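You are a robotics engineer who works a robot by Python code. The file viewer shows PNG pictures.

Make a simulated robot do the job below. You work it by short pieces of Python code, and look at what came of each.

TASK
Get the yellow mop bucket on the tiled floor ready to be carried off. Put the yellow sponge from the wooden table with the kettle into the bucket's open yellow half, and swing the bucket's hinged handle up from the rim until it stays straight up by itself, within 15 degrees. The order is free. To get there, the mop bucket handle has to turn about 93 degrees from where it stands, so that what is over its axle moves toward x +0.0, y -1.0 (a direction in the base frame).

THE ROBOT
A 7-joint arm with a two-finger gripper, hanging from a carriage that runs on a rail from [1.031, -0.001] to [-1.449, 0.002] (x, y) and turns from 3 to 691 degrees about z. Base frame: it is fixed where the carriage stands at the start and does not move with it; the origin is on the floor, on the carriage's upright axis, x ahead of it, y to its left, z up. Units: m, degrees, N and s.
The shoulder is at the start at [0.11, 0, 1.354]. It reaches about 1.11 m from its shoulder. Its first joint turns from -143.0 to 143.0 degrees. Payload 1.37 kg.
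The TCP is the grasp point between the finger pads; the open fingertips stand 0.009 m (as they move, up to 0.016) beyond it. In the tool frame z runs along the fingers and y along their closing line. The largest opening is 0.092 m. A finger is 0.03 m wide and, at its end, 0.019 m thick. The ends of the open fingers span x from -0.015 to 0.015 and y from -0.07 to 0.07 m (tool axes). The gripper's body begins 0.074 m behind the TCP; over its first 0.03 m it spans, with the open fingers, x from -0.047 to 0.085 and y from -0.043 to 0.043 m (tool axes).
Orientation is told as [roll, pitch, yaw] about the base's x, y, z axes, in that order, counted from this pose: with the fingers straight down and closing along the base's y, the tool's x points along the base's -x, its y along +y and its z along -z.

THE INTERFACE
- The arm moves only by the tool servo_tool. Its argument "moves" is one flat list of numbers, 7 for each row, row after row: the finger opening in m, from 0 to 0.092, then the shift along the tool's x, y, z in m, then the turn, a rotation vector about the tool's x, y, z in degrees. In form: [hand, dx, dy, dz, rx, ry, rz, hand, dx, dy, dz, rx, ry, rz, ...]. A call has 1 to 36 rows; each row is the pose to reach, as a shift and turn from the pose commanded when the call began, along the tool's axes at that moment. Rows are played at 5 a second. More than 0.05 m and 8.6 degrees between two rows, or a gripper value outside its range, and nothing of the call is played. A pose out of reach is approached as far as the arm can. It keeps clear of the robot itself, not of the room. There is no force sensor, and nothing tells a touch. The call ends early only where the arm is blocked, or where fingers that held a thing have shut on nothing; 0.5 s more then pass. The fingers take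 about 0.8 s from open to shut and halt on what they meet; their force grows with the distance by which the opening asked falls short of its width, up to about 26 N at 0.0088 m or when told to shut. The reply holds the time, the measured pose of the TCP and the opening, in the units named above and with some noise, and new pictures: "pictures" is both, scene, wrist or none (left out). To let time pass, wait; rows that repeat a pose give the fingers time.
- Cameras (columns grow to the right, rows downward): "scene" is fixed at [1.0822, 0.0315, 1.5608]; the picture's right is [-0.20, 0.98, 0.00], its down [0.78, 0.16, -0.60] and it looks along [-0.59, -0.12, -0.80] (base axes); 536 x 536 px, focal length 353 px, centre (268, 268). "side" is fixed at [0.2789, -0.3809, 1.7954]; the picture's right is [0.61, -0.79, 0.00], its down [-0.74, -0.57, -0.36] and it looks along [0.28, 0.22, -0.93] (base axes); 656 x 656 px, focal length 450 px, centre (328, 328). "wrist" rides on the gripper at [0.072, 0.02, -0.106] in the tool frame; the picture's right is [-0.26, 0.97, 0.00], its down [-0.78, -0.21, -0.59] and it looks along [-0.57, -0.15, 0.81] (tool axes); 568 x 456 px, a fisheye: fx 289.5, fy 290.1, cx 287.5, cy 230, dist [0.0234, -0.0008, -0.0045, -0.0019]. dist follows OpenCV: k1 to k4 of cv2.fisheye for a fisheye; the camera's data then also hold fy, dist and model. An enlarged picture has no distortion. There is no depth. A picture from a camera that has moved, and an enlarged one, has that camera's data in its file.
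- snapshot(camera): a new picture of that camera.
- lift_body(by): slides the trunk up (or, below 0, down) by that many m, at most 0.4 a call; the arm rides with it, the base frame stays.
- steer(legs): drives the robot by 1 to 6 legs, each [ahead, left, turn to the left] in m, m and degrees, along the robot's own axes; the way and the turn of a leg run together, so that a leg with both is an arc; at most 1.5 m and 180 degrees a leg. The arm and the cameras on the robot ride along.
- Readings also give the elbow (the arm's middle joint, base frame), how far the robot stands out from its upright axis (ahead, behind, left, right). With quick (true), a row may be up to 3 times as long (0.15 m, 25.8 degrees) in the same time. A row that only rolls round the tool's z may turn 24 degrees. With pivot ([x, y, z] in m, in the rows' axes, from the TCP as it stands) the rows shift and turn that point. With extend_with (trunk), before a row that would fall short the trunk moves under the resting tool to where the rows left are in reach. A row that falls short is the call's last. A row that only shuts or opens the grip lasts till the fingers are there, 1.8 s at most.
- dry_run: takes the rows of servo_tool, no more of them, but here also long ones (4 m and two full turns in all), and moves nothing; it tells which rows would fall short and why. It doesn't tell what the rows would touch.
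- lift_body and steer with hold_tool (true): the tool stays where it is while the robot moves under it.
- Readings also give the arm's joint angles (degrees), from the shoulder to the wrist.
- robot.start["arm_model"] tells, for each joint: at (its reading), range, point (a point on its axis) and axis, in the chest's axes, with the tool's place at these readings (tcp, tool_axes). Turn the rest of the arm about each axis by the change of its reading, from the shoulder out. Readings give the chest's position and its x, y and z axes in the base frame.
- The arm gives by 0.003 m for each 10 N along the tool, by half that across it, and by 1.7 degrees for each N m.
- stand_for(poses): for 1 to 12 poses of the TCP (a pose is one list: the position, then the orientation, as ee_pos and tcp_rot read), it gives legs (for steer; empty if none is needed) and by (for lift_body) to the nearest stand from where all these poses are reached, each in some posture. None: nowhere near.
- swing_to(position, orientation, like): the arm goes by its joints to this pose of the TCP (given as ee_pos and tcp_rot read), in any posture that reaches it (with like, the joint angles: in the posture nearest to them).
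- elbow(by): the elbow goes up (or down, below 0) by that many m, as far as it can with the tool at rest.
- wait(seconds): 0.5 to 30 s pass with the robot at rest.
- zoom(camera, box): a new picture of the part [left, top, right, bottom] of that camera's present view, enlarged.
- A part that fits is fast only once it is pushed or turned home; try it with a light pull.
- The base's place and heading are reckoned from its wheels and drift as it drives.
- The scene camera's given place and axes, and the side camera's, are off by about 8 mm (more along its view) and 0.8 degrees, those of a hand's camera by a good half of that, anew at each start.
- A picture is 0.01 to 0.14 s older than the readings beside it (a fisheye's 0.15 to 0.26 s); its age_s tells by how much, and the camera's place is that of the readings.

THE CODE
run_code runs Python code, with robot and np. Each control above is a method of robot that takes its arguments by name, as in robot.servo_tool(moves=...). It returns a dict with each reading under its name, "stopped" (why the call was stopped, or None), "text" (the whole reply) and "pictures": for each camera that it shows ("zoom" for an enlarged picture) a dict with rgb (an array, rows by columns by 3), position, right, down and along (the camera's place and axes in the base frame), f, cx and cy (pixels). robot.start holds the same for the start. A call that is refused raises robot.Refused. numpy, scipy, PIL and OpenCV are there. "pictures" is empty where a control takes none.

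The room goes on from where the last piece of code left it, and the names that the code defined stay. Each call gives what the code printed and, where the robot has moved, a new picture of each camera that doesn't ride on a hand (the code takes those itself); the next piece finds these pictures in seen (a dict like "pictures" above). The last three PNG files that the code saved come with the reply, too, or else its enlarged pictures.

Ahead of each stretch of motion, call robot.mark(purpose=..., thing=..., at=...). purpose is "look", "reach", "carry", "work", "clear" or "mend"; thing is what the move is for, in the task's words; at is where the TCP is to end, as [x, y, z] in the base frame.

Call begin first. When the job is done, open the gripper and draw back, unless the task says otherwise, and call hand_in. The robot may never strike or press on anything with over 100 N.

Request:
begin()

```text
The code runs in /workdir/runs/start0.
time_s: 0.0
ee_pos: [0.5954, -0.5314, 1.0839]
tcp_rot: [0.0, 0.0, 0.0]
width: 0.0917
joint angles: [47.8, 36.0, -0.1, 0.8, 0.1, -37.1, -47.6]
elbow: [0.4447, -0.3635, 1.3253]
trunk travel left (down, up): [-0.346, 0.235]
robot x, y, heading: [0.0018, -0.001, -0.0]
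stands out: [0.663, 0.14, 0.109, 0.602]
chest position: [0.0005, 0.0003, 1.269]
chest axes: [[1.0, 0.0, 0.0], [0.0, 1.0, 0.0], [0.0, 0.0, 1.0]]
at 0 s; pictures: scene, side
```

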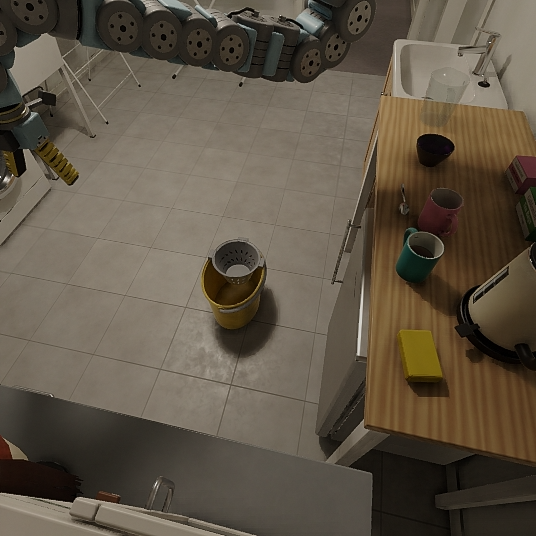

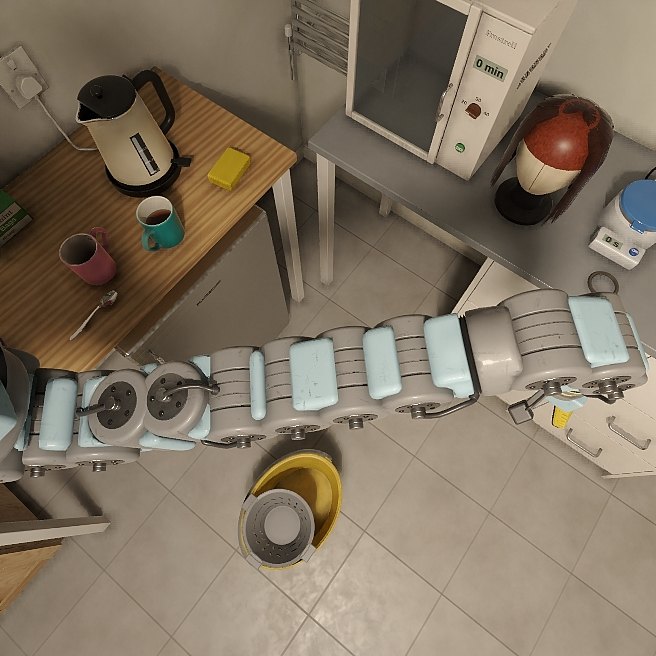

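```python
from PIL import Image
print(robot.start.keys())
print(robot.start['arm_model'])
for k,v in robot.start['pictures'].items(): print(k,{a:b for a,b in v.items() if a!='rgb'})
Z={}
def zoom(cam,box,name):
    r=robot.zoom(camera=cam,box=box)
    p=r['pictures']['zoom']; Z[name]=p
    Image.fromarray(p['rgb']).save(name+'.png')
    print(name,p['rgb'].shape,{a:b for a,b in p.items() if a!='rgb'})
    return p
zoom('scene',[185,230,285,335],'b_scene')
zoom('side',[225,440,360,580],'b_side')
r=robot.snapshot(camera='wrist');p=r['pictures']['wrist'];Z['w0']=p;Image.fromarray(p['rgb']).save('w0.png');print({a:b for a,b in p.items() if a!='rgb'})
```

```text
dict_keys(['stopped', 'text', 'time_s', 'ee_pos', 'tcp_rot', 'width', 'joint angles', 'elbow', 'trunk travel left (down, up)', 'robot x, y, heading', 'stands out', 'chest position', 'chest axes', 'pictures', 'arm_model'])
{'at': [47.76, 35.96, -0.09, 0.83, 0.07, -37.07, -47.56], 'range': [[-141.0, 141.0], [-24.0, 37.0], [-36.0, 36.0], [-17.0, 37.0], [-164.0, 164.0], [-39.0, 39.0], [-172.0, 172.0]], 'point': [[0.11, 0.0, 0.085], [0.1805, -0.0776, -0.0763], [0.2678, -0.1736, -0.0344], [0.4416, -0.3637, 0.055], [0.4845, -0.4107, 0.0797], [0.5948, -0.5313, 0.0287], [0.5949, -0.5313, -0.0313]], 'axis': [[0.0, 0.0, -1.0], [-2.2211, -2.0166, 0.0], [0.4131, -0.455, -1.9033], [-2.953, -2.6981, 0.0041], [0.6291, -0.688, 0.3619], [-2.2139, -2.0245, -0.0003], [0.0003, -0.0001, -1.0]], 'slides': [False, False, False, False, False, False, False], 'tcp': [0.5949, -0.5313, -0.1843], 'tool_axes': [[-1.0, 0.0, -0.0003], [0.0, 1.0, -0.0001], [0.0003, -0.0001, -1.0]]}
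scene {'position': array([1.0822, 0.0315, 1.5608]), 'right': array([-0.2029,  0.9792,  0.    ]), 'down': array([ 0.7808,  0.1618, -0.6035]), 'along': array([-0.5909, -0.1224, -0.7974]), 'f': 352.9, 'cx': 268.0, 'cy': 268.0, 'age_s': 0.062}
wrist {'position': array([ 0.5222, -0.5121,  1.1907]), 'right': array([ 2.616e-01,  9.652e-01, -4.000e-04]), 'down': array([ 0.78  , -0.2112,  0.589 ]), 'along': array([ 0.5684, -0.1545, -0.8081]), 'f': 289.5, 'cx': 287.5, 'cy': 230.0, 'fy': 290.1, 'dist': array([ 0.0234, -0.0008, -0.0045, -0.0019]), 'model': 'fisheye', 'age_s': 0.168}
side {'position': array([ 0.2789, -0.3809,  1.7954]), 'right': array([ 0.6116, -0.7912,  0.    ]), 'down': array([-0.7391, -0.5713, -0.357 ]), 'along': array([ 0.2824,  0.2183, -0.9341]), 'f': 450.0, 'cx': 328.0, 'cy': 328.0, 'age_s': 0.07}
b_scene (536, 536, 3) {'position': array([1.0822, 0.0315, 1.5608]), 'right': array([-0.2029,  0.9792,  0.    ]), 'down': array([ 0.7808,  0.1618, -0.6035]), 'along': array([-0.5909, -0.1224, -0.7974]), 'f': 1801.5, 'cx': 436.5, 'cy': 194.0, 'age_s': 0.062}
b_side (656, 656, 3) {'position': array([ 0.2789, -0.3809,  1.7954]), 'right': array([ 0.6116, -0.7912,  0.    ]), 'down': array([-0.7391, -0.5713, -0.357 ]), 'along': array([ 0.2824,  0.2183, -0.9341]), 'f': 2108.7, 'cx': 494.3, 'cy': -524.8, 'age_s': 0.07}
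{'position': array([ 0.5222, -0.5121,  1.1907]), 'right': array([ 2.616e-01,  9.652e-01, -4.000e-04]), 'down': array([ 0.78  , -0.2112,  0.589 ]), 'along': array([ 0.5684, -0.1545, -0.8081]), 'f': 289.5, 'cx': 287.5, 'cy': 230.0, 'fy': 290.1, 'dist': array([ 0.0234, -0.0008, -0.0045, -0.0019]), 'model': 'fisheye', 'age_s': 0.168}
at 0 s; pictures: b_scene.png, b_side.png, w0.png
```

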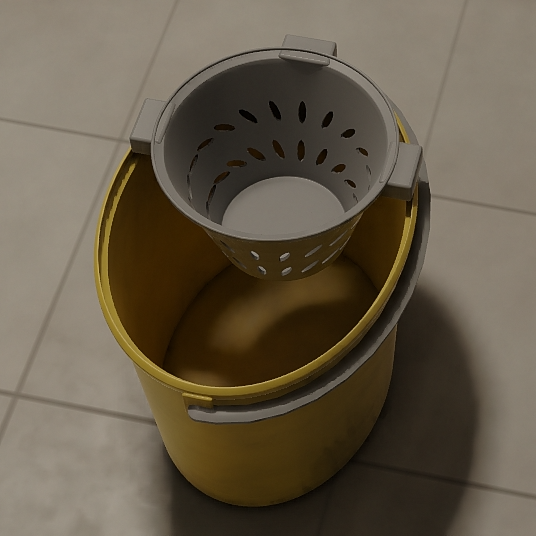

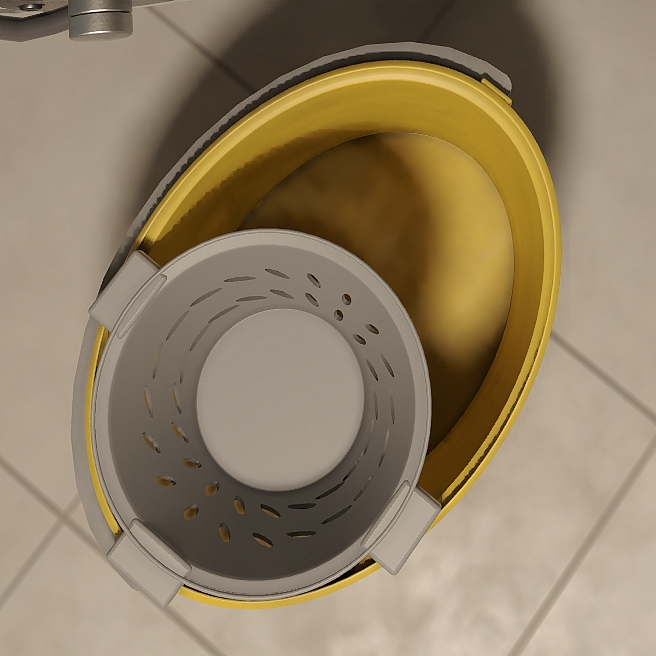

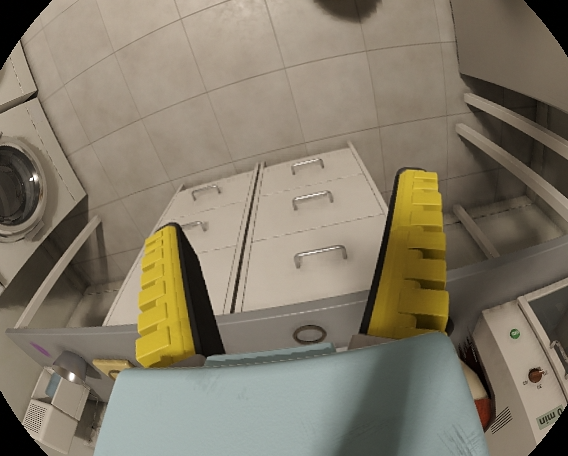

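```python
import cv2
from scipy.spatial.transform import Rotation as Rot
np.set_printoptions(precision=4,suppress=True)
def ray(p,uv):
    if p.get('model')=='fisheye':
        K=np.array([[p['f'],0,p['cx']],[0,p['fy'],p['cy']],[0,0,1.]])
        x,y=cv2.fisheye.undistortPoints(np.array([[uv]],float),K,np.array(p['dist'],float))[0,0]
    else:
        x=(uv[0]-p['cx'])/p['f'];y=(uv[1]-p['cy'])/p['f']
    d=x*np.array(p['right'])+y*np.array(p['down'])+np.array(p['along'])
    return np.array(p['position']),d/np.linalg.norm(d)
def tri(*obs):
    A=np.zeros((3,3));b=np.zeros(3);rs=[ray(p,uv) for p,uv in obs]
    for o,d in rs:
        M=np.eye(3)-np.outer(d,d);A+=M;b+=M@o
    X=np.linalg.solve(A,b)
    return X,[round(float(np.linalg.norm(np.cross(X-o,d))),4) for o,d in rs]
def onz(p,uv,z):
    o,d=ray(p,uv);return o+d*(z-o[2])/d[2]
def proj(p,X):
    X=np.atleast_2d(X)-p['position']
    c=np.stack([X@p['right'],X@p['down'],X@p['along']],1)
    if p.get('model')=='fisheye':
        r=np.hypot(c[:,0],c[:,1]);th=np.arctan2(r,c[:,2]);k=p['dist']
        td=th*(1+k[0]*th**2+k[1]*th**4+k[2]*th**6+k[3]*th**8)
        return np.stack([p['cx']+p['f']*td*c[:,0]/r,p['cy']+p['fy']*td*c[:,1]/r],1)
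    return np.stack([p['cx']+p['f']*c[:,0]/c[:,2],p['cy']+p['f']*c[:,1]/c[:,2]],1)
a,b=Z['b_scene'],Z['b_side']
print('hinge +x',tri((a,(198,399)),(b,(497,92))))
print('handle end',tri((a,(189,412)),(b,(510,85))))
print('tab -y',tri((a,(150,120)),(b,(408,533))))
print('tab +y',tri((a,(405,165)),(b,(125,288))))
print('tab -x',tri((a,(309,45)),(b,(145,570))))
print('basket bottom',tri((a,(283,222)),(b,(280,399))))
zoom('scene',[380,310,470,400],'s_scene')
zoom('side',[190,130,270,210],'s_side')
```

```text
hinge +x (array([ 0.3782, -0.3108,  0.2806]), [0.0035, 0.0035])
handle end (array([ 0.3881, -0.3154,  0.275 ]), [0.0042, 0.0042])
tab -y (array([ 0.1278, -0.4287,  0.3125]), [0.0001, 0.0001])
tab +y (array([ 0.1276, -0.1929,  0.3087]), [0.0017, 0.0017])
tab -x (array([ 0.0103, -0.3112,  0.3112]), [0.0002, 0.0002])
basket bottom (array([ 0.1276, -0.3117,  0.1908]), [0.0023, 0.0023])
s_scene (536, 536, 3) {'position': array([1.0822, 0.0315, 1.5608]), 'right': array([-0.2029,  0.9792,  0.    ]), 'down': array([ 0.7808,  0.1618, -0.6035]), 'along': array([-0.5909, -0.1224, -0.7974]), 'f': 2101.7, 'cx': -667.0, 'cy': -250.1, 'age_s': 0.062}
s_side (656, 656, 3) {'position': array([ 0.2789, -0.3809,  1.7954]), 'right': array([ 0.6116, -0.7912,  0.    ]), 'down': array([-0.7391, -0.5713, -0.357 ]), 'along': array([ 0.2824,  0.2183, -0.9341]), 'f': 3690.3, 'cx': 1131.6, 'cy': 1623.6, 'age_s': 0.07}
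at 0 s; pictures: s_scene.png, s_side.png
```

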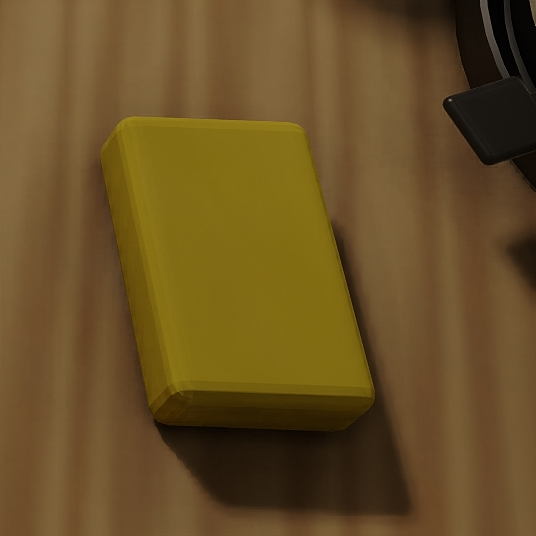

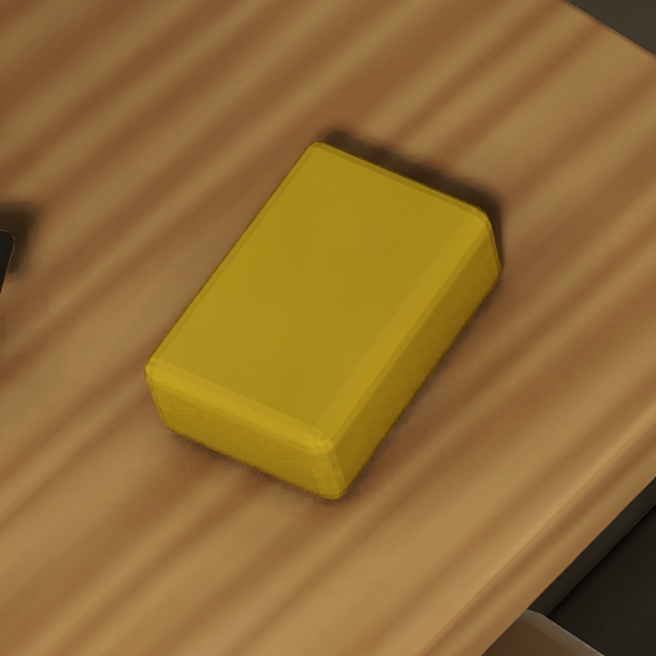

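```python
a,b=Z['s_scene'],Z['s_side']
C=[]
for n,u,v in [('-x-y',(125,121),(326,443)),('-x+y',(301,126),(150,366)),('+x+y',(372,391),(316,146)),('+x-y',(177,388),(483,213)),('bot -x-y',(102,152),(340,498)),('bot +x-y',(154,421),(500,272))]:
    X=tri((a,u),(b,v));print(n,X);C.append(X[0])
C=np.array(C);print(C[:4].mean(0))
S,D=robot.start['pictures']['scene'],robot.start['pictures']['side']
print('table corner',tri((S,(365,425)),(D,(297,155))))
print('teal mug top',tri((S,(426,245)),(D,(154,211))))
print('pink mug top',tri((S,(447,198)),(D,(78,249))))
print('kettle switch',tri((S,(465,329)),(D,(184,162))))
print('grey table corner',tri((S,(372,473)),(D,(309,141))))
for z in (1.0,1.05,1.1):print('kettle top',onz(D,(106,97),z))
a,b=Z['b_scene'],Z['b_side']
for uv in [(510,85),(480,60),(415,47),(350,55),(280,85),(220,130),(170,190),(130,245),(90,320),(78,400),(85,490),(110,550)]: print(uv,onz(b,uv,0.27))
for uv in [(189,412),(245,414),(310,392),(370,345),(410,285),(424,215),(420,150),(400,115)]: print(uv,onz(a,uv,0.27))
```

```text
-x-y (array([0.6968, 0.235 , 0.9074]), [0.0048, 0.0048])
-x+y (array([0.6857, 0.295 , 0.9066]), [0.0051, 0.0051])
+x+y (array([0.7771, 0.3114, 0.9062]), [0.0056, 0.0056])
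+x-y (array([0.7886, 0.2516, 0.9077]), [0.0072, 0.0072])
bot -x-y (array([0.6961, 0.2349, 0.8828]), [0.0053, 0.0053])
bot +x-y (array([0.7899, 0.2521, 0.8812]), [0.0067, 0.0067])
[0.737  0.2733 0.907 ]
table corner (array([0.886 , 0.1795, 0.8752]), [0.0078, 0.0078])
teal mug top (array([0.5118, 0.2718, 0.9736]), [0.0036, 0.0036])
pink mug top (array([0.3473, 0.3293, 0.9758]), [0.0022, 0.0022])
kettle switch (array([0.6725, 0.3599, 0.9166]), [0.005, 0.005])
grey table corner (array([0.9573, 0.1989, 0.8518]), [0.0072, 0.0072])
kettle top [0.6604 0.5745 1.    ]
kettle top [0.6364 0.5145 1.05  ]
kettle top [0.6124 0.4544 1.1   ]
(510, 85) [ 0.3866 -0.3115  0.27  ]
(480, 60) [ 0.3871 -0.2846  0.27  ]
(415, 47) [ 0.3662 -0.2431  0.27  ]
(350, 55) [ 0.3341 -0.2104  0.27  ]
(280, 85) [ 0.2885 -0.1846  0.27  ]
(220, 130) [ 0.24  -0.171  0.27 ]
(170, 190) [ 0.189  -0.1694  0.27  ]
(130, 245) [ 0.1455 -0.1711  0.27  ]
(90, 320) [ 0.0934 -0.1811  0.27  ]
(78, 400) [ 0.0516 -0.2075  0.27  ]
(85, 490) [ 0.0141 -0.2472  0.27  ]
(110, 550) [-0.0024 -0.2834  0.27  ]
(189, 412) [ 0.3874 -0.3205  0.27  ]
(245, 414) [ 0.3799 -0.2748  0.27  ]
(310, 392) [ 0.3487 -0.2276  0.27  ]
(370, 345) [ 0.2938 -0.1892  0.27  ]
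(410, 285) [ 0.227  -0.1691  0.27  ]
(424, 215) [ 0.1509 -0.1728  0.27  ]
(420, 150) [ 0.0793 -0.1917  0.27  ]
(400, 115) [ 0.0424 -0.2185  0.27  ]
at 0 s; pictures: none, as the robot has not moved
```

```python
for uv in [(365,425),(372,270),(381,97)]: print('table edge',onz(S,uv,0.875))
for uv in [(297,155),(200,265),(95,368)]: print('table edge side',onz(D,uv,0.875))
print('fridge bottom',onz(S,(317,432),0.02),onz(S,(328,315),0.02))
print('fridge handle',tri((S,(333,281)),(D,(161,362))))
zoom('scene',[0,40,160,200],'g_scene')
zoom('scene',[280,170,420,460],'f_scene')
zoom('side',[80,190,320,430],'f_side')
for poses in ([[0.737,0.273,0.89,0,0,10]],[[0.30,-0.312,0.22,0,0,0]],[[0.30,-0.312,0.2,0,0,-90]],[[0.19,-0.17,0.27,-90,0,0],[0.19,-0.312,0.42,0,0,0]],[[0.19,-0.17,0.27,-60,0,0],[0.19,-0.312,0.42,0,0,0]]):
    print(poses,robot.stand_for(poses=poses)['text'])
```

```text
table edge [0.8896 0.1722 0.875 ]
table edge [0.5288 0.1746 0.875 ]
table edge [-0.3224  0.1846  0.875 ]
table edge side [0.8846 0.1879 0.875 ]
table edge side [0.4995 0.1639 0.875 ]
table edge side [0.1836 0.1691 0.875 ]
fridge bottom [0.7159 0.1584 0.02  ] [0.1669 0.1467 0.02  ]
fridge handle (array([0.3059, 0.1604, 0.561 ]), [0.0611, 0.0611])
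g_scene (536, 536, 3) {'position': array([1.0822, 0.0315, 1.5608]), 'right': array([-0.2029,  0.9792,  0.    ]), 'down': array([ 0.7808,  0.1618, -0.6035]), 'along': array([-0.5909, -0.1224, -0.7974]), 'f': 1182.2, 'cx': 897.8, 'cy': 763.8, 'age_s': 0.062}
f_scene (536, 536, 3) {'position': array([1.0822, 0.0315, 1.5608]), 'right': array([-0.2029,  0.9792,  0.    ]), 'down': array([ 0.7808,  0.1618, -0.6035]), 'along': array([-0.5909, -0.1224, -0.7974]), 'f': 652.3, 'cx': 116.4, 'cy': 181.1, 'age_s': 0.062}
f_side (656, 656, 3) {'position': array([ 0.2789, -0.3809,  1.7954]), 'right': array([ 0.6116, -0.7912,  0.    ]), 'down': array([-0.7391, -0.5713, -0.357 ]), 'along': array([ 0.2824,  0.2183, -0.9341]), 'f': 1230.1, 'cx': 677.9, 'cy': 377.2, 'age_s': 0.07}
[[0.737, 0.273, 0.89, 0, 0, 10]] legs: []
by: -0.1
[[0.3, -0.312, 0.22, 0, 0, 0]] legs: []
by: -0.3
[[0.3, -0.312, 0.2, 0, 0, -90]] legs: [[0.076, -0.0001, 0.0]]
by: -0.3
[[0.19, -0.17, 0.27, -90, 0, 0], [0.19, -0.312, 0.42, 0, 0, 0]] legs: []
by: -0.3
[[0.19, -0.17, 0.27, -60, 0, 0], [0.19, -0.312, 0.42, 0, 0, 0]] legs: []
by: -0.3
at 0 s; pictures: scene, side, g_scene.png, f_scene.png, f_side.png
```

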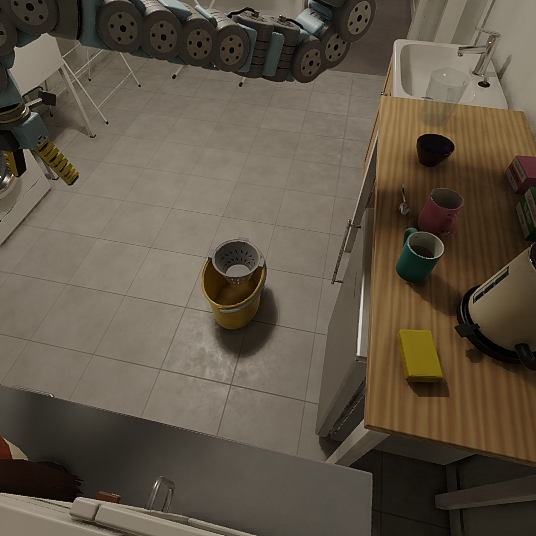

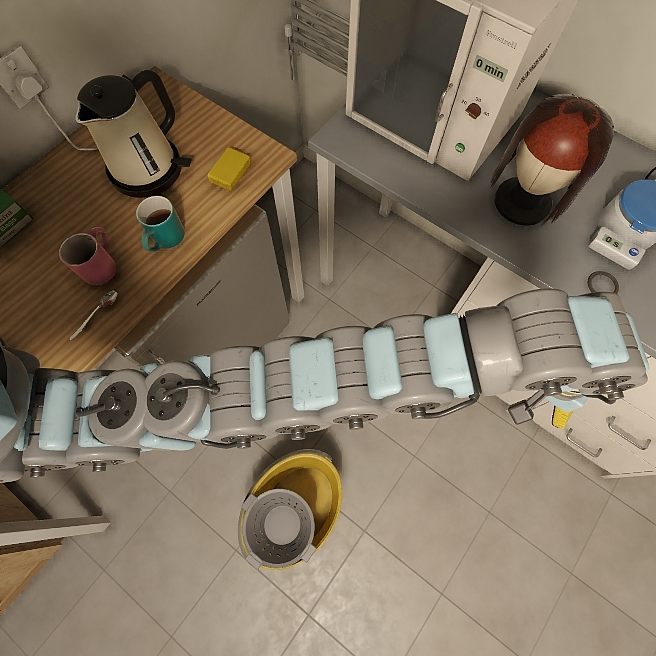

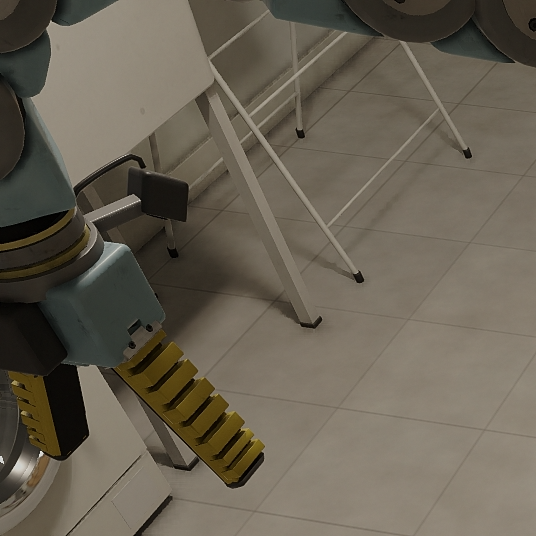

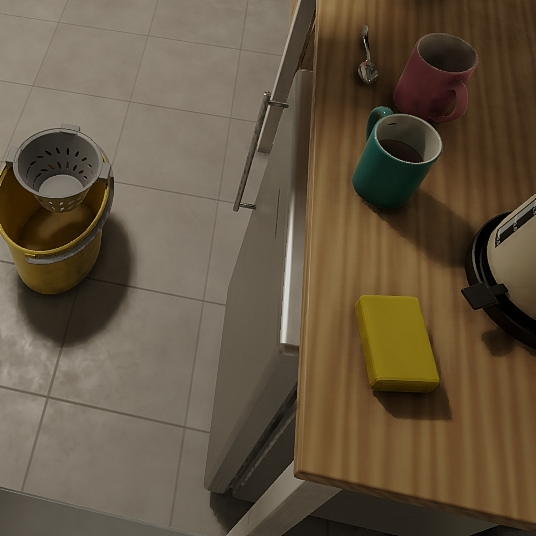

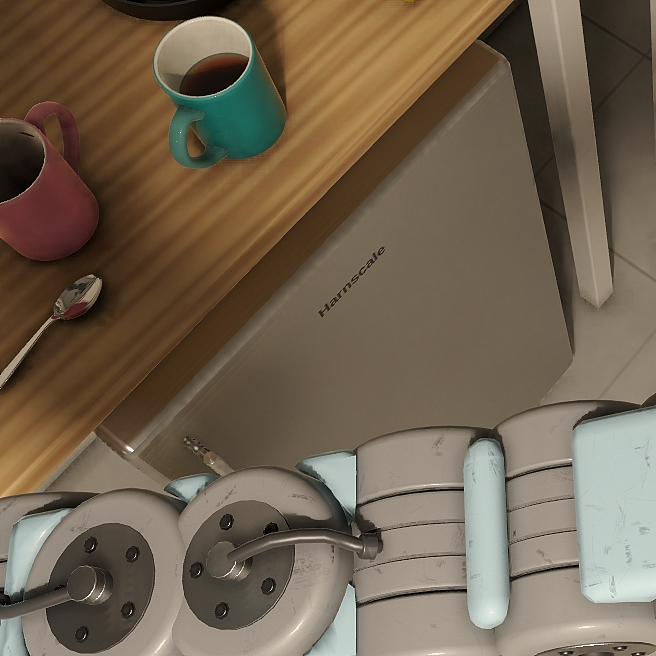

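```python
from scipy.optimize import least_squares
from scipy.spatial.transform import Slerp
R0=np.diag([-1.,1,-1])
def RM(rpy): return Rot.from_euler('xyz',rpy,degrees=True).as_matrix()@R0
def rot(ax,d): return Rot.from_euler(ax,d,degrees=True).as_matrix()
L=0.0682
def fk(q,chest,head=0):
    R=rot('z',head);p=np.array(chest,float)+R@[0.11,0,0];R=R@rot('z',-q[0]);pts=[p.copy()]
    def adv(l):
        nonlocal p
        p=p+R@[0,0,-l];pts.append(p.copy())
    for i in range(3): R=R@rot('y',-q[1]);adv(L)
    for i in range(2): R=R@rot('x',-q[2]);adv(L)
    for i in range(4): R=R@rot('y',-q[3]);adv(L)
    R=R@rot('z',-q[4]);adv(0.0608)
    for i in range(3): R=R@rot('y',-q[5]);adv(L if i<2 else 0.06)
    R=R@rot('z',-q[6]);adv(0.153)
    return p,R@R0,np.array(pts)
am=robot.start['arm_model'];print(fk(am['at'],[0,0,0])[:2])
lo,hi=np.array(am['range']).T
def ik(pos,R,chest,q0):
    q0=np.clip(q0,lo+.01,hi-.01)
    def f(q):
        p,Rq,_=fk(q,chest)
        return np.r_[(p-pos)*100,Rot.from_matrix(Rq@R.T).as_rotvec()*30,(q-q0)*np.array([1,3,2,4,1,3,1])*1e-3]
    s=least_squares(f,q0,bounds=(lo,hi));return s.x,np.linalg.norm(s.fun[:6])
for dz in (0,-0.1,-0.12,-0.15):
    for z in (1.084,0.98,0.89): print(dz,z,ik([0.737,0.273,z],RM([0,0,10]),[0,0,1.269+dz],np.array(am['at'])))
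st={'p':np.array(robot.start['ee_pos']),'R':RM(robot.start['tcp_rot']),'w':0.092}
def rows_of(poses):
    out=[]
    for w,p,R in poses:
        out+=[float(w)]+list(st['R'].T@(np.array(p)-st['p']))+list(Rot.from_matrix(st['R'].T@R).as_rotvec(degrees=True))
    return [float(x) for x in out]
def ease(n):
    t=np.arange(1,n+1)/n
    return 0.35*t+0.65*(3*t*t-2*t**3)
def path(ctrl,R1,w1=None,step=0.042,ang=7,nmin=3):
    # Bezier through control points, evenly eased
    P=np.array([st['p']]+[np.array(c,float) for c in ctrl]);u=np.linspace(0,1,400)
    from math import comb
    k=len(P)-1;B=sum(comb(k,i)*(u**i*(1-u)**(k-i))[:,None]*P[i] for i in range(k+1))
    s=np.r_[0,np.cumsum(np.linalg.norm(np.diff(B,axis=0),axis=1))]
    a=np.degrees(Rot.from_matrix(st['R'].T@R1).magnitude())
    n=max(nmin,int(np.ceil(1.33*max(s[-1]/step,a/ang))))
    sl=Slerp([0,1],Rot.from_matrix([st['R'],R1]));w1=st['w'] if w1 is None else w1
    return [(st['w']+(w1-st['w'])*e,np.array([np.interp(e*s[-1],s,B[:,j]) for j in range(3)]),sl(min(e,1)).as_matrix()) for e in ease(n)]
def go(poses,**kw):
    global last
    r=robot.servo_tool(moves=rows_of(poses),**kw);last=r;print(r['text'])
    st['w'],st['p'],st['R']=poses[-1][0],np.array(poses[-1][1],float),poses[-1][2]
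    if r['stopped'] or np.linalg.norm(np.array(r['ee_pos'])-st['p'])>0.006:
        print('OFF',r['stopped']);st['p']=np.array(r['ee_pos']);st['R']=RM(r['tcp_rot'])
    return r
def lift(by,**kw):
    global last
    r=robot.lift_body(by=by,**kw);last=r;print(r['text']);st['p']=np.array(r['ee_pos']);return r
def snap(name,cam='wrist'):
    p=robot.snapshot(camera=cam)['pictures'][cam];Z[name]=p;Image.fromarray(p['rgb']).save(name+'.png');return p
P=path([[0.735,0.272,1.084]],RM([0,0,10]))
print(len(P),robot.dry_run(moves=rows_of(P))['text'])
P=path([[0.80,-0.15,1.08],[0.735,0.272,1.075]],RM([0,0,10]))
print(len(P),robot.dry_run(moves=rows_of(P))['text'])
```

```text
(array([ 0.5949, -0.5313, -0.1845]), array([[-1.    ,  0.0001,  0.    ],
       [ 0.0001,  1.    ,  0.0002],
       [-0.    ,  0.0002, -1.    ]]))
0 1.084 (array([  8.5977,  36.9527, -20.6594,   1.3691,  14.5665, -36.9389,
        26.0809]), np.float64(0.0003378784402759177))
0 0.98 (array([ 13.1551,  32.8479, -24.4799,   1.9865,   6.6174, -34.4976,
        27.038 ]), np.float64(0.00035671323986937175))
0 0.89 (array([ 11.9396,  29.3882, -23.9492,   1.8163,  -1.3691, -32.011 ,
        25.8   ]), np.float64(0.0003638349462387257))
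-0.1 1.084 (array([  6.0786,  37.    , -17.778 ,   4.0786,  15.2283, -39.    ,
        25.9702]), np.float64(4.673606673459502))
-0.1 0.98 (array([  8.9174,  36.7954, -20.901 ,   1.4238,  14.36  , -36.858 ,
        26.1915]), np.float64(0.00033932004859379435))
-0.1 0.89 (array([ 13.007 ,  33.2374, -24.3178,   1.988 ,   7.5076, -34.7623,
        27.0805]), np.float64(0.0003555563009570923))
-0.12 1.084 (array([  6.8822,  37.    , -17.9644,   4.5983,  15.9973, -39.    ,
        26.3781]), np.float64(6.045206723390782))
-0.12 0.98 (array([  7.0305,  37.    , -19.4748,   1.9199,  14.2362, -37.8795,
        25.8175]), np.float64(0.0003287506639160139))
-0.12 0.89 (array([ 12.5415,  34.0208, -23.8664,   1.9614,   9.25  , -35.2757,
        27.0969]), np.float64(0.00035311868411471163))
-0.15 1.084 (array([  8.2149,  37.    , -18.2785,   5.4086,  17.3127, -39.    ,
        27.0974]), np.float64(8.059876113947018))
-0.15 0.98 (array([  4.7989,  37.    , -17.7199,   2.8239,  13.7576, -39.    ,
        25.3512]), np.float64(0.8580253944605086))
-0.15 0.89 (array([ 11.399 ,  35.2075, -22.869 ,   1.8252,  11.6991, -35.9959,
        26.9193]), np.float64(0.0003487901999308904))
26 would fall short: row 9, 10, 11, 12, 13, 14, 15, 16, 17, 18, 19, 20, 21, 22, 23, 24, 25, 26 (row 9: joint 2, 3, 6 at its end (1 is at the shoulder); short by 0.017 m and 0.0 degrees; another posture of the arm reaches the last pose; with extend_with the robot looks for a place from which the rows are in reach)
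27 every row is in reach
at 0 s; pictures: scene, side
```

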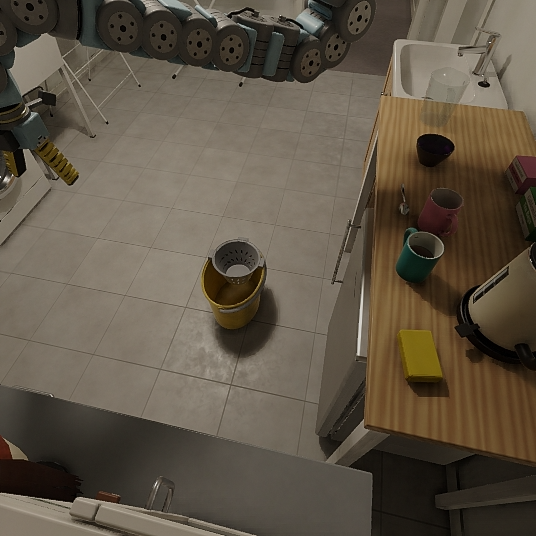

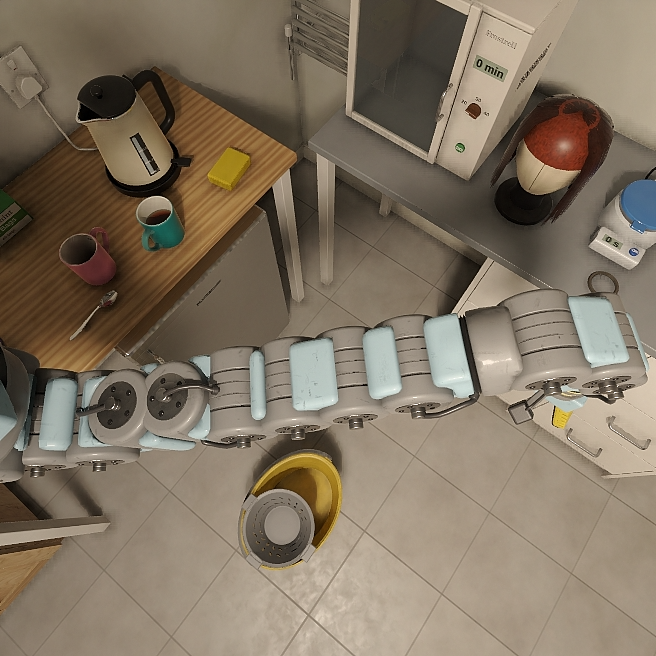

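```python
rng=np.random.default_rng(0)
def ikbest(pos,R,chest,n=8):
    res=[]
    mid=(lo+hi)/2;half=(hi-lo)/2
    for i in range(n):
        q0=mid+half*rng.uniform(-.8,.8,7) if i else np.array([60,20,0,0,0,-20,-60.])
        def f(q):
            p,Rq,_=fk(q,chest)
            return np.r_[(p-pos)*100,Rot.from_matrix(Rq@R.T).as_rotvec()*30,((q-mid)/half)**2*0.05]
        s=least_squares(f,q0,bounds=(lo,hi),max_nfev=60)
        if np.linalg.norm(s.fun[:6])<0.05: res.append((round(float(np.abs((s.x-mid)/half).max()),2),np.round(s.x),round(fk(s.x,chest)[2][:,1].max(),3)))
    res.sort(key=lambda t:t[0]);return res[:2]
def rot(ax,d):
    c,s=np.cos(np.radians(d)),np.sin(np.radians(d))
    return np.array({'x':[[1,0,0],[0,c,-s],[0,s,c]],'y':[[c,0,s],[0,1,0],[-s,0,c]],'z':[[c,-s,0],[s,c,0],[0,0,1]]}[ax],float)
for cx in (0,-0.25):
  for dz in (-0.1,-0.2,-0.3):
    print('---',cx,dz)
    for pos,rpy in [([0.3,-0.312,0.42],[0,0,0]),([0.3,-0.312,0.24],[0,0,0]),([0.2,-0.17,0.28],[-55,0,0]),([0.2,-0.21,0.37],[-45,0,0]),([0.2,-0.312,0.42],[0,0,0]),([0.2,-0.312,0.5],[0,0,0])]:
        print(pos,rpy,ikbest(pos,RM(rpy),[cx,0,1.269+dz],5))
P=path([[0.80,-0.15,1.08],[0.735,0.272,1.0]],RM([0,0,10]))
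P+= [(0.092,[0.737,0.273,z],RM([0,0,10])) for z in (0.96,0.92,0.89)]
print(len(P),robot.dry_run(moves=rows_of(P))['text'])
```

```text
--- 0 -0.1
[0.3, -0.312, 0.42] [0, 0, 0] [(0.82, array([ 49.,  -0.,   9.,  24.,  17., -32., -47.]), np.float64(0.003)), (0.89, array([  25.,   -2.,   25.,   22., -129.,   27.,  152.]), np.float64(0.007))]
[0.3, -0.312, 0.24] [0, 0, 0] []
[0.2, -0.17, 0.28] [-55, 0, 0] [(0.56, array([  0.,  -3.,  -4.,   9., -78., -22.,  61.]), np.float64(0.06)), (0.63, array([-70.,   7.,   4.,  -7., -20., -15.,  85.]), np.float64(0.101))]
[0.2, -0.21, 0.37] [-45, 0, 0] [(0.79, array([ 105.,  -13.,  -10.,   22., -130.,    3.,    9.]), np.float64(0.173)), (1.0, array([118., -14., -10.,  22.,  58.,  -6., 172.]), np.float64(0.155))]
[0.2, -0.312, 0.42] [0, 0, 0] [(0.82, array([101.,  -4., -24.,  24., 134.,  28.,  73.]), np.float64(0.035)), (0.83, array([ 35.,  -5.,  30.,  23.,  59., -25., -34.]), np.float64(0.022))]
[0.2, -0.312, 0.5] [0, 0, 0] [(0.84, array([ 61.,  -3.,  26.,  30.,  52., -33., -38.]), np.float64(0.02))]
--- 0 -0.2
[0.3, -0.312, 0.42] [0, 0, 0] [(0.9, array([  44.,   -1.,   26.,   29., -126.,   34.,  155.]), np.float64(0.006))]
[0.3, -0.312, 0.24] [0, 0, 0] [(0.62, array([ 30.,   1.,  15.,  17.,  31., -24., -42.]), np.float64(0.0)), (0.63, array([ 89.,   0., -16.,  17., -33., -24., -76.]), np.float64(0.0))]
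[0.2, -0.17, 0.28] [-55, 0, 0] [(0.81, array([108., -14.,  -7.,  20., 132.,  -7., 111.]), np.float64(0.194))]
[0.2, -0.21, 0.37] [-45, 0, 0] [(0.71, array([ 54., -14., -18.,  29., -57., -10., -50.]), np.float64(0.209)), (0.82, array([ 63., -15., -20.,  29., 134.,   7., 110.]), np.float64(0.219))]
[0.2, -0.312, 0.42] [0, 0, 0] [(0.85, array([ 84.,  -3., -28.,  31., 124.,  33.,  69.]), np.float64(0.045)), (0.91, array([  80.,   -3.,  -23.,   31.,  -48.,  -35., -106.]), np.float64(0.048))]
[0.2, -0.312, 0.5] [0, 0, 0] [(0.95, array([ 71.,  -0., -30.,  35., 111.,  37.,  63.]), np.float64(0.033)), (0.97, array([  77.,   -0.,   29.,   35., -113.,   38.,  148.]), np.float64(0.002))]
--- 0 -0.3
[0.3, -0.312, 0.42] [0, 0, 0] [(0.99, array([  57.,    2.,   29.,   33., -111.,   38.,  162.]), np.float64(0.0)), (1.0, array([ 59.,   2., -28.,  33., -68., -39., -99.]), np.float64(0.026))]
[0.3, -0.312, 0.24] [0, 0, 0] [(0.75, array([ 33.,  -2.,  24.,  24.,  47., -29., -29.]), np.float64(0.007)), (0.79, array([ 87.,  -2., -25.,  23., 130.,  29.,  90.]), np.float64(0.031))]
[0.2, -0.17, 0.28] [-55, 0, 0] []
[0.2, -0.21, 0.37] [-45, 0, 0] [(0.99, array([-10., -15., -22.,  37., -71., -25., -20.]), np.float64(0.095)), (0.99, array([-10., -15., -22.,  37., -71., -25., -20.]), np.float64(0.095))]
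[0.2, -0.312, 0.42] [0, 0, 0] [(0.99, array([ 80.,   1.,  29.,  36.,  71., -39., -30.]), np.float64(0.0)), (1.0, array([  68.,    1.,  -29.,   36.,  -70.,  -39., -117.]), np.float64(0.028))]
[0.2, -0.312, 0.5] [0, 0, 0] []
--- -0.25 -0.1
[0.3, -0.312, 0.42] [0, 0, 0] [(0.62, array([ 60.,  22., -14.,  -7., -18., -14., -21.]), np.float64(0.0)), (0.65, array([ 52.,  12., -10.,   9., -16., -25., -36.]), np.float64(0.0))]
[0.3, -0.312, 0.24] [0, 0, 0] []
[0.2, -0.17, 0.28] [-55, 0, 0] []
[0.2, -0.21, 0.37] [-45, 0, 0] [(0.57, array([ 15.,   2.,  -6.,  14., -64., -22.,  15.]), np.float64(0.024)), (0.68, array([-71.,  -5.,  23.,  12.,  28., -27.,  47.]), np.float64(0.0))]
[0.2, -0.312, 0.42] [0, 0, 0] [(0.73, array([ 65.,   5., -15.,  17., -30., -29., -54.]), np.float64(0.0)), (0.81, array([ 81.,   4., -23.,  14., 133.,  26., 122.]), np.float64(0.0))]
[0.2, -0.312, 0.5] [0, 0, 0] [(0.99, array([ -5.,  30.,  36., -17.,   2.,  -8., -68.]), np.float64(0.013)), (1.0, array([ 88.,  30., -35., -17.,   1.,  -7., -19.]), np.float64(0.0))]
--- -0.25 -0.2
[0.3, -0.312, 0.42] [0, 0, 0] [(0.81, array([ 74.,   8., -27.,  13., 133.,  30., 135.]), np.float64(0.0)), (0.83, array([ 60.,   9., -19.,  17., -34., -32., -45.]), np.float64(0.0))]
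[0.3, -0.312, 0.24] [0, 0, 0] []
[0.2, -0.17, 0.28] [-55, 0, 0] [(0.62, array([-60.,  12.,  16.,  -7., -25., -17.,  54.]), np.float64(0.11)), (0.7, array([-44.,  15.,  12.,  -9., -47., -16.,  66.]), np.float64(0.106))]
[0.2, -0.21, 0.37] [-45, 0, 0] [(0.7, array([  9.,  -1.,  -7.,  23., -59., -27.,  -5.]), np.float64(0.042)), (0.77, array([  0.,  -1.,  -1.,  23., -47., -30.,   0.]), np.float64(0.007))]
[0.2, -0.312, 0.42] [0, 0, 0] [(0.85, array([ 18.,   3.,  25.,  22.,  49., -33., -19.]), np.float64(0.0)), (0.85, array([ 18.,   3.,  25.,  22.,  49., -33., -19.]), np.float64(0.0))]
[0.2, -0.312, 0.5] [0, 0, 0] [(0.95, array([ 26.,   5.,  27.,  26.,  58., -37., -14.]), np.float64(0.0))]
--- -0.25 -0.3
[0.3, -0.312, 0.42] [0, 0, 0] [(0.94, array([ 62.,   9., -27.,  20., 129.,  37., 127.]), np.float64(0.0)), (0.95, array([  10.,    9.,   26.,   20., -131.,   37.,  163.]), np.float64(0.0))]
[0.3, -0.312, 0.24] [0, 0, 0] [(0.59, array([ 73.,  20., -21.,  -5., -25., -16., -17.]), np.float64(0.0)), (0.65, array([ 67.,  22., -18.,  -8., -20., -14., -17.]), np.float64(0.0))]
[0.2, -0.17, 0.28] [-55, 0, 0] [(0.62, array([ 20.,  -1., -18.,  19., -94., -24.,   8.]), np.float64(0.109)), (0.78, array([ -5.,  -0.,  -5.,  21., -65., -30.,  10.]), np.float64(0.071))]
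[0.2, -0.21, 0.37] [-45, 0, 0] [(0.67, array([ 15.,  -2., -19.,  27., -79., -26., -26.]), np.float64(0.109)), (0.67, array([ 15.,  -2., -19.,  27., -79., -26., -26.]), np.float64(0.109))]
[0.2, -0.312, 0.42] [0, 0, 0] [(0.99, array([ 56.,   5., -26.,  27., -58., -39., -72.]), np.float64(0.0)), (0.99, array([ 28.,   5.,  27.,  27.,  59., -39., -13.]), np.float64(0.0))]
[0.2, -0.312, 0.5] [0, 0, 0] [(1.0, array([ 27.,   7.,  35.,  28.,  79., -39.,  -5.]), np.float64(0.0))]
30 every row is in reach
at 0 s; pictures: scene, side
```

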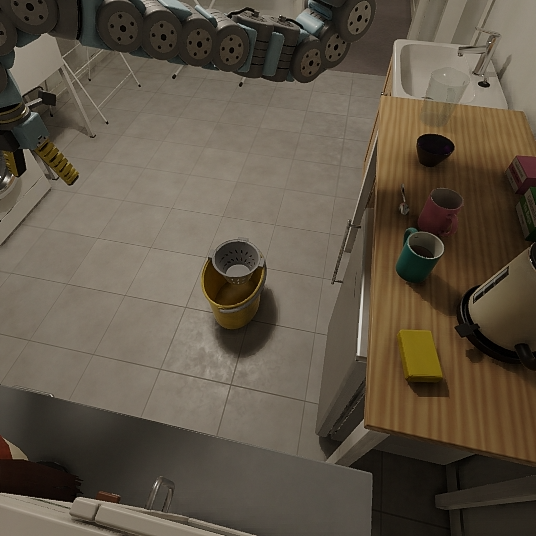

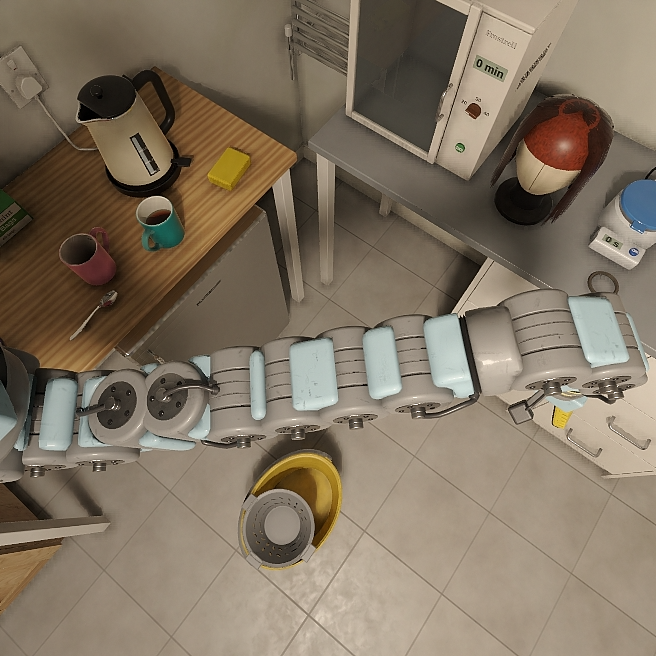

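```python
robot.mark(purpose='reach',thing='yellow sponge',at=[0.737,0.273,0.895])
P=path([[0.80,-0.15,1.08],[0.735,0.272,0.99]],RM([0,0,10]))
r=go(P)
p=snap('w1');print(proj(p,C))
```

```text
time_s: 6.1
ee_pos: [0.7348, 0.2711, 0.9906]
tcp_rot: [-0.2, -0.3, 10.0]
width: 0.0917
joint angles: [14.1, 33.8, -25.1, 1.4, 8.8, -34.3, 27.5]
elbow: [0.5529, 0.1324, 1.2572]
joints allow a turn about the tool's z of: [140.0, -200.0]
trunk travel left (down, up): [-0.346, 0.235]
robot x, y, heading: [0.0018, -0.001, -0.0]
stands out: [0.803, 0.14, 0.344, 0.115]
chest position: [-0.0007, -0.0003, 1.2678]
chest axes: [[1.0, 0.0, 0.0], [0.0, 1.0, 0.0], [0.0, 0.0, 1.0]]
[[227.2986 106.9626]
 [318.3272  80.8592]
 [344.5166 201.6503]
 [269.1616 220.5517]
 [233.361   99.0829]
 [271.5672 204.4878]]
at 6 s; pictures: scene, side, w1.png
```

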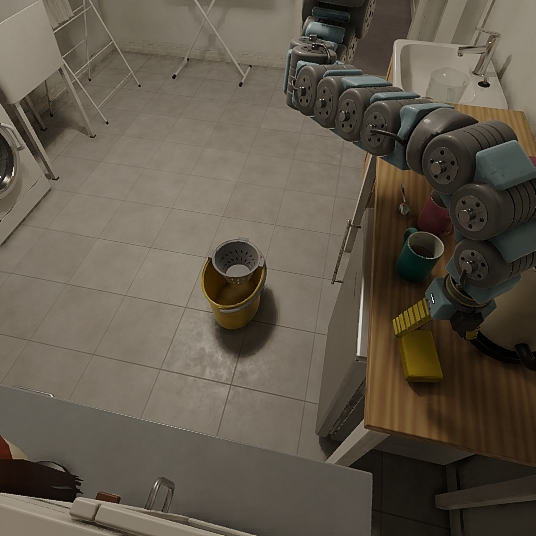

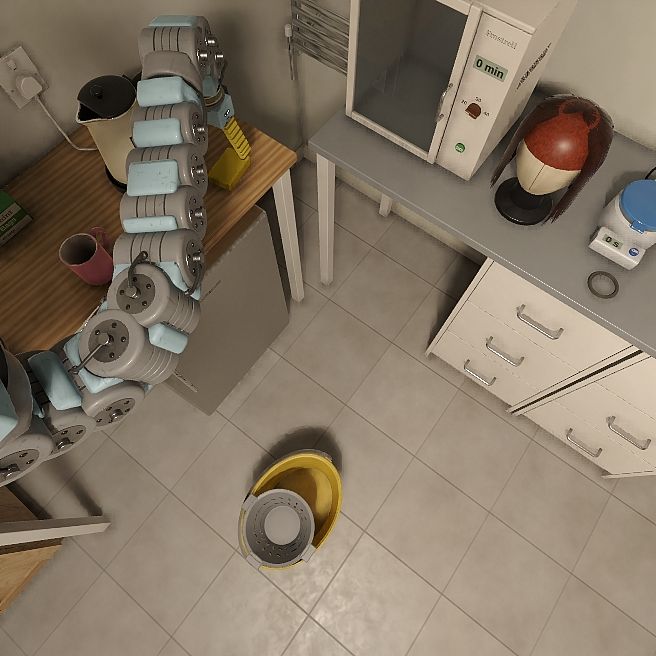

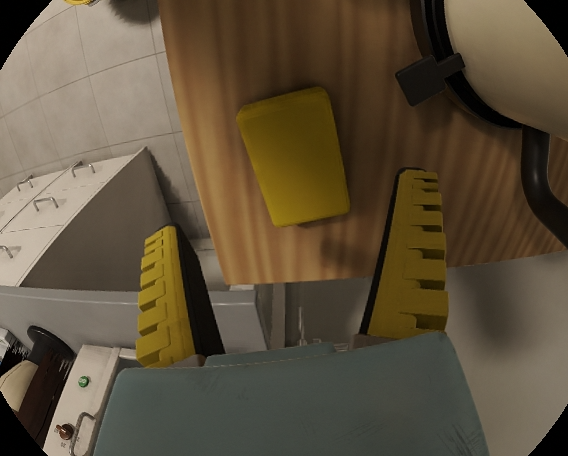

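```python
a,b,w=Z['s_scene'],Z['s_side'],Z['w1']
C2=[]
for u,v,x in [((125,121),(326,443),(238,118)),((301,126),(150,366),(326,92)),((372,391),(316,146),(349,210)),((177,388),(483,213),(275,226))]:
    X=tri((a,u),(b,v),(w,x));print(X,tri((a,u),(w,x)),tri((b,v),(w,x)),onz(w,x,0.905));C2.append(onz(w,x,0.905))
C2=np.array(C2);print(C2.mean(0),np.linalg.norm(C2-np.roll(C2,1,0),axis=1))
print('switch',onz(w,(396,75),0.915),onz(w,(412,106),0.915))
zoom('side',[120,300,300,440],'f_side')
zoom('side',[200,110,280,200],'g_side')
zoom('scene',[375,280,475,390],'g_scene')
```

```text
(array([0.7   , 0.2375, 0.9067]), [0.0068, 0.0049, 0.0063]) (array([0.7023, 0.2356, 0.9067]), [0.006, 0.006]) (array([0.7016, 0.2418, 0.9053]), [0.0041, 0.0041]) [0.7058 0.2405 0.905 ]
(array([0.6885, 0.2966, 0.9071]), [0.0065, 0.0052, 0.0054]) (array([0.6911, 0.2943, 0.9085]), [0.0053, 0.0053]) (array([0.69  , 0.3012, 0.9049]), [0.0039, 0.0039]) [0.6936 0.2997 0.905 ]
(array([0.7789, 0.3117, 0.909 ]), [0.0068, 0.0053, 0.0044]) (array([0.7815, 0.3097, 0.9088]), [0.0049, 0.0049]) (array([0.7753, 0.3126, 0.9155]), [0.0031, 0.0031]) [0.7858 0.3153 0.905 ]
(array([0.7902, 0.2531, 0.9085]), [0.0084, 0.0064, 0.004]) (array([0.7931, 0.2505, 0.9059]), [0.0054, 0.0054]) (array([0.7868, 0.2563, 0.9144]), [0.0023, 0.0023]) [0.7962 0.2553 0.905 ]
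[0.7453 0.2777 0.905 ] [0.0916 0.0605 0.0936 0.0609]
switch [0.6815 0.3432 0.915 ] [0.7017 0.3552 0.915 ]
f_side (656, 656, 3) {'position': array([ 0.2789, -0.3809,  1.7954]), 'right': array([ 0.6116, -0.7912,  0.    ]), 'down': array([-0.7391, -0.5713, -0.357 ]), 'along': array([ 0.2824,  0.2183, -0.9341]), 'f': 1640.1, 'cx': 758.0, 'cy': 174.9, 'age_s': 0.068}
g_side (656, 656, 3) {'position': array([ 0.2789, -0.3809,  1.7954]), 'right': array([ 0.6116, -0.7912,  0.    ]), 'down': array([-0.7391, -0.5713, -0.357 ]), 'along': array([ 0.2824,  0.2183, -0.9341]), 'f': 3280.3, 'cx': 969.4, 'cy': 1589.0, 'age_s': 0.068}
g_scene (536, 536, 3) {'position': array([1.0822, 0.0315, 1.5608]), 'right': array([-0.2029,  0.9792,  0.    ]), 'down': array([ 0.7808,  0.1618, -0.6035]), 'along': array([-0.5909, -0.1224, -0.7974]), 'f': 1719.6, 'cx': -497.0, 'cy': -58.5, 'age_s': 0.059}
at 6 s; pictures: f_side.png, g_side.png, g_scene.png
```

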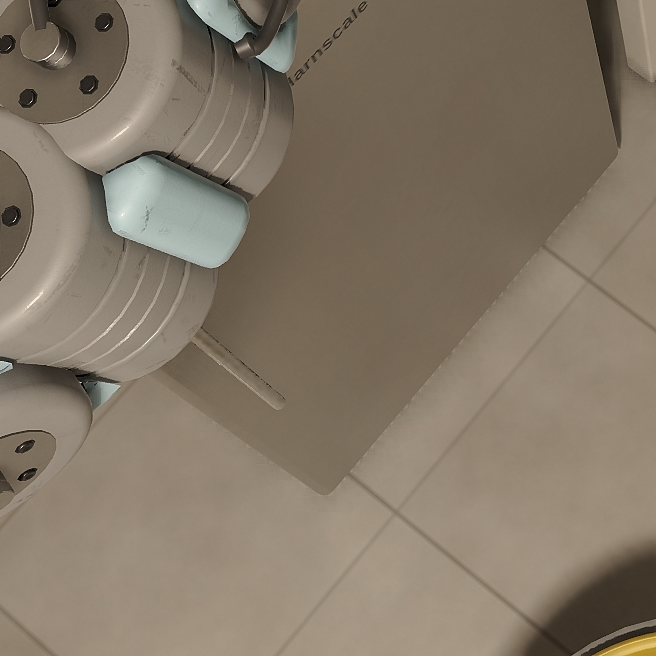

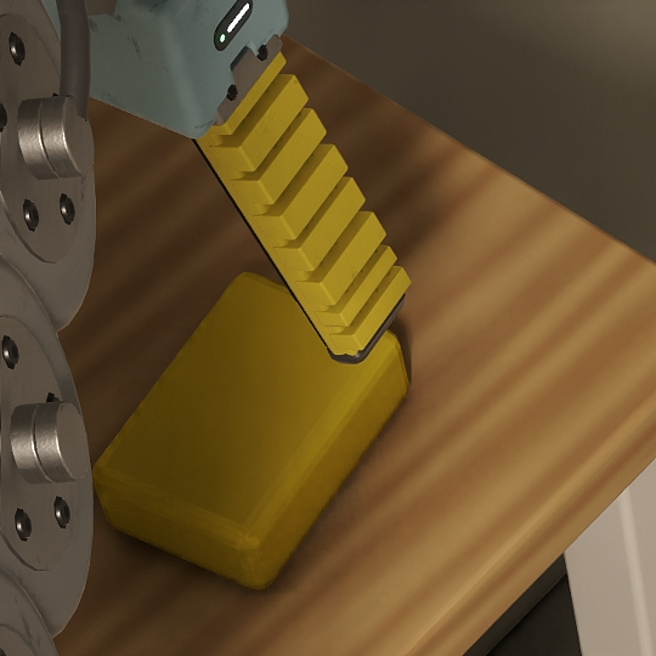

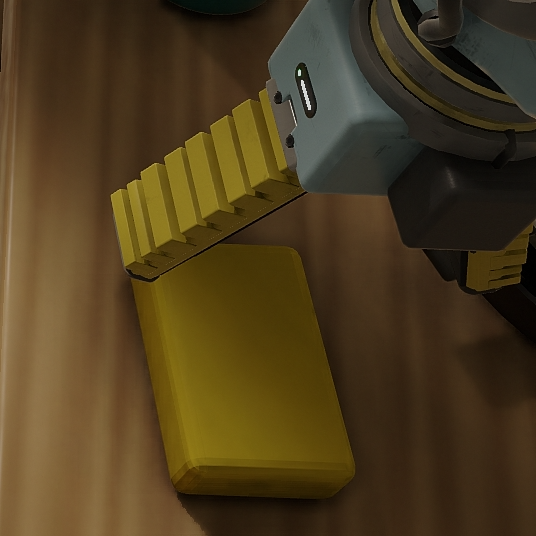

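```python
a,b=Z['g_scene'],Z['g_side']
Rm=RM(last['tcp_rot']);pm=np.array(last['ee_pos'])
for u,v in [((111,196),(330,338)),((128,270),(402,267)),((135,278),(410,281))]:
    X,e=tri((a,u),(b,v));print(X,e,Rm.T@(X-pm))
print('fridge handle bottom',tri((Z['f_scene'],(236,209)),(Z['f_side'],(281,405))))
print('fridge bottom corners',onz(Z['f_side'],(327,494),0.03),onz(Z['f_side'],(617,155),0.03), tri((Z['f_scene'],(206,487)),(Z['f_side'],(617,155))))
```

```text
[0.7265 0.1997 0.9944] [0.0104, 0.0104] [ 0.0205 -0.0689 -0.0037]
[0.7592 0.2023 0.9964] [0.0075, 0.0075] [-0.0121 -0.072  -0.0055]
[0.76   0.2041 0.9904] [0.005, 0.005] [-0.0131 -0.0704  0.0005]
fridge handle bottom (array([0.2807, 0.1195, 0.453 ]), [0.0019, 0.0019])
fridge bottom corners [0.24   0.1733 0.03  ] [0.7323 0.1759 0.03  ] (array([0.7277, 0.1602, 0.0585]), [0.0071, 0.0071])
at 6 s; pictures: none, as the robot has not moved
```

```python
G=np.array([0.745,0.277,0.892])
robot.mark(purpose='reach',thing='yellow sponge',at=list(G))
P=path([[0.745,0.277,0.95],G],RM([0,0,10]),0.086,step=0.028)
P+=[(0.052,G,RM([0,0,10]))]
r=go(P);snap('w2')
```

```text
time_s: 8.1
ee_pos: [0.7462, 0.2788, 0.8961]
tcp_rot: [0.3, 0.0, 10.2]
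width: 0.0546
joint angles: [7.0, 31.9, -20.9, -1.2, 3.9, -29.8, 24.4]
elbow: [0.5632, 0.1521, 1.2011]
joints allow a turn about the tool's z of: [160.0, -190.0]
trunk travel left (down, up): [-0.346, 0.235]
robot x, y, heading: [0.0018, -0.001, -0.0]
stands out: [0.815, 0.14, 0.344, 0.115]
chest position: [-0.0004, 0.0002, 1.2679]
chest axes: [[1.0, 0.0002, 0.0004], [-0.0002, 1.0, 0.0006], [-0.0004, -0.0006, 1.0]]
at 8 s; pictures: scene, side, w2.png
```

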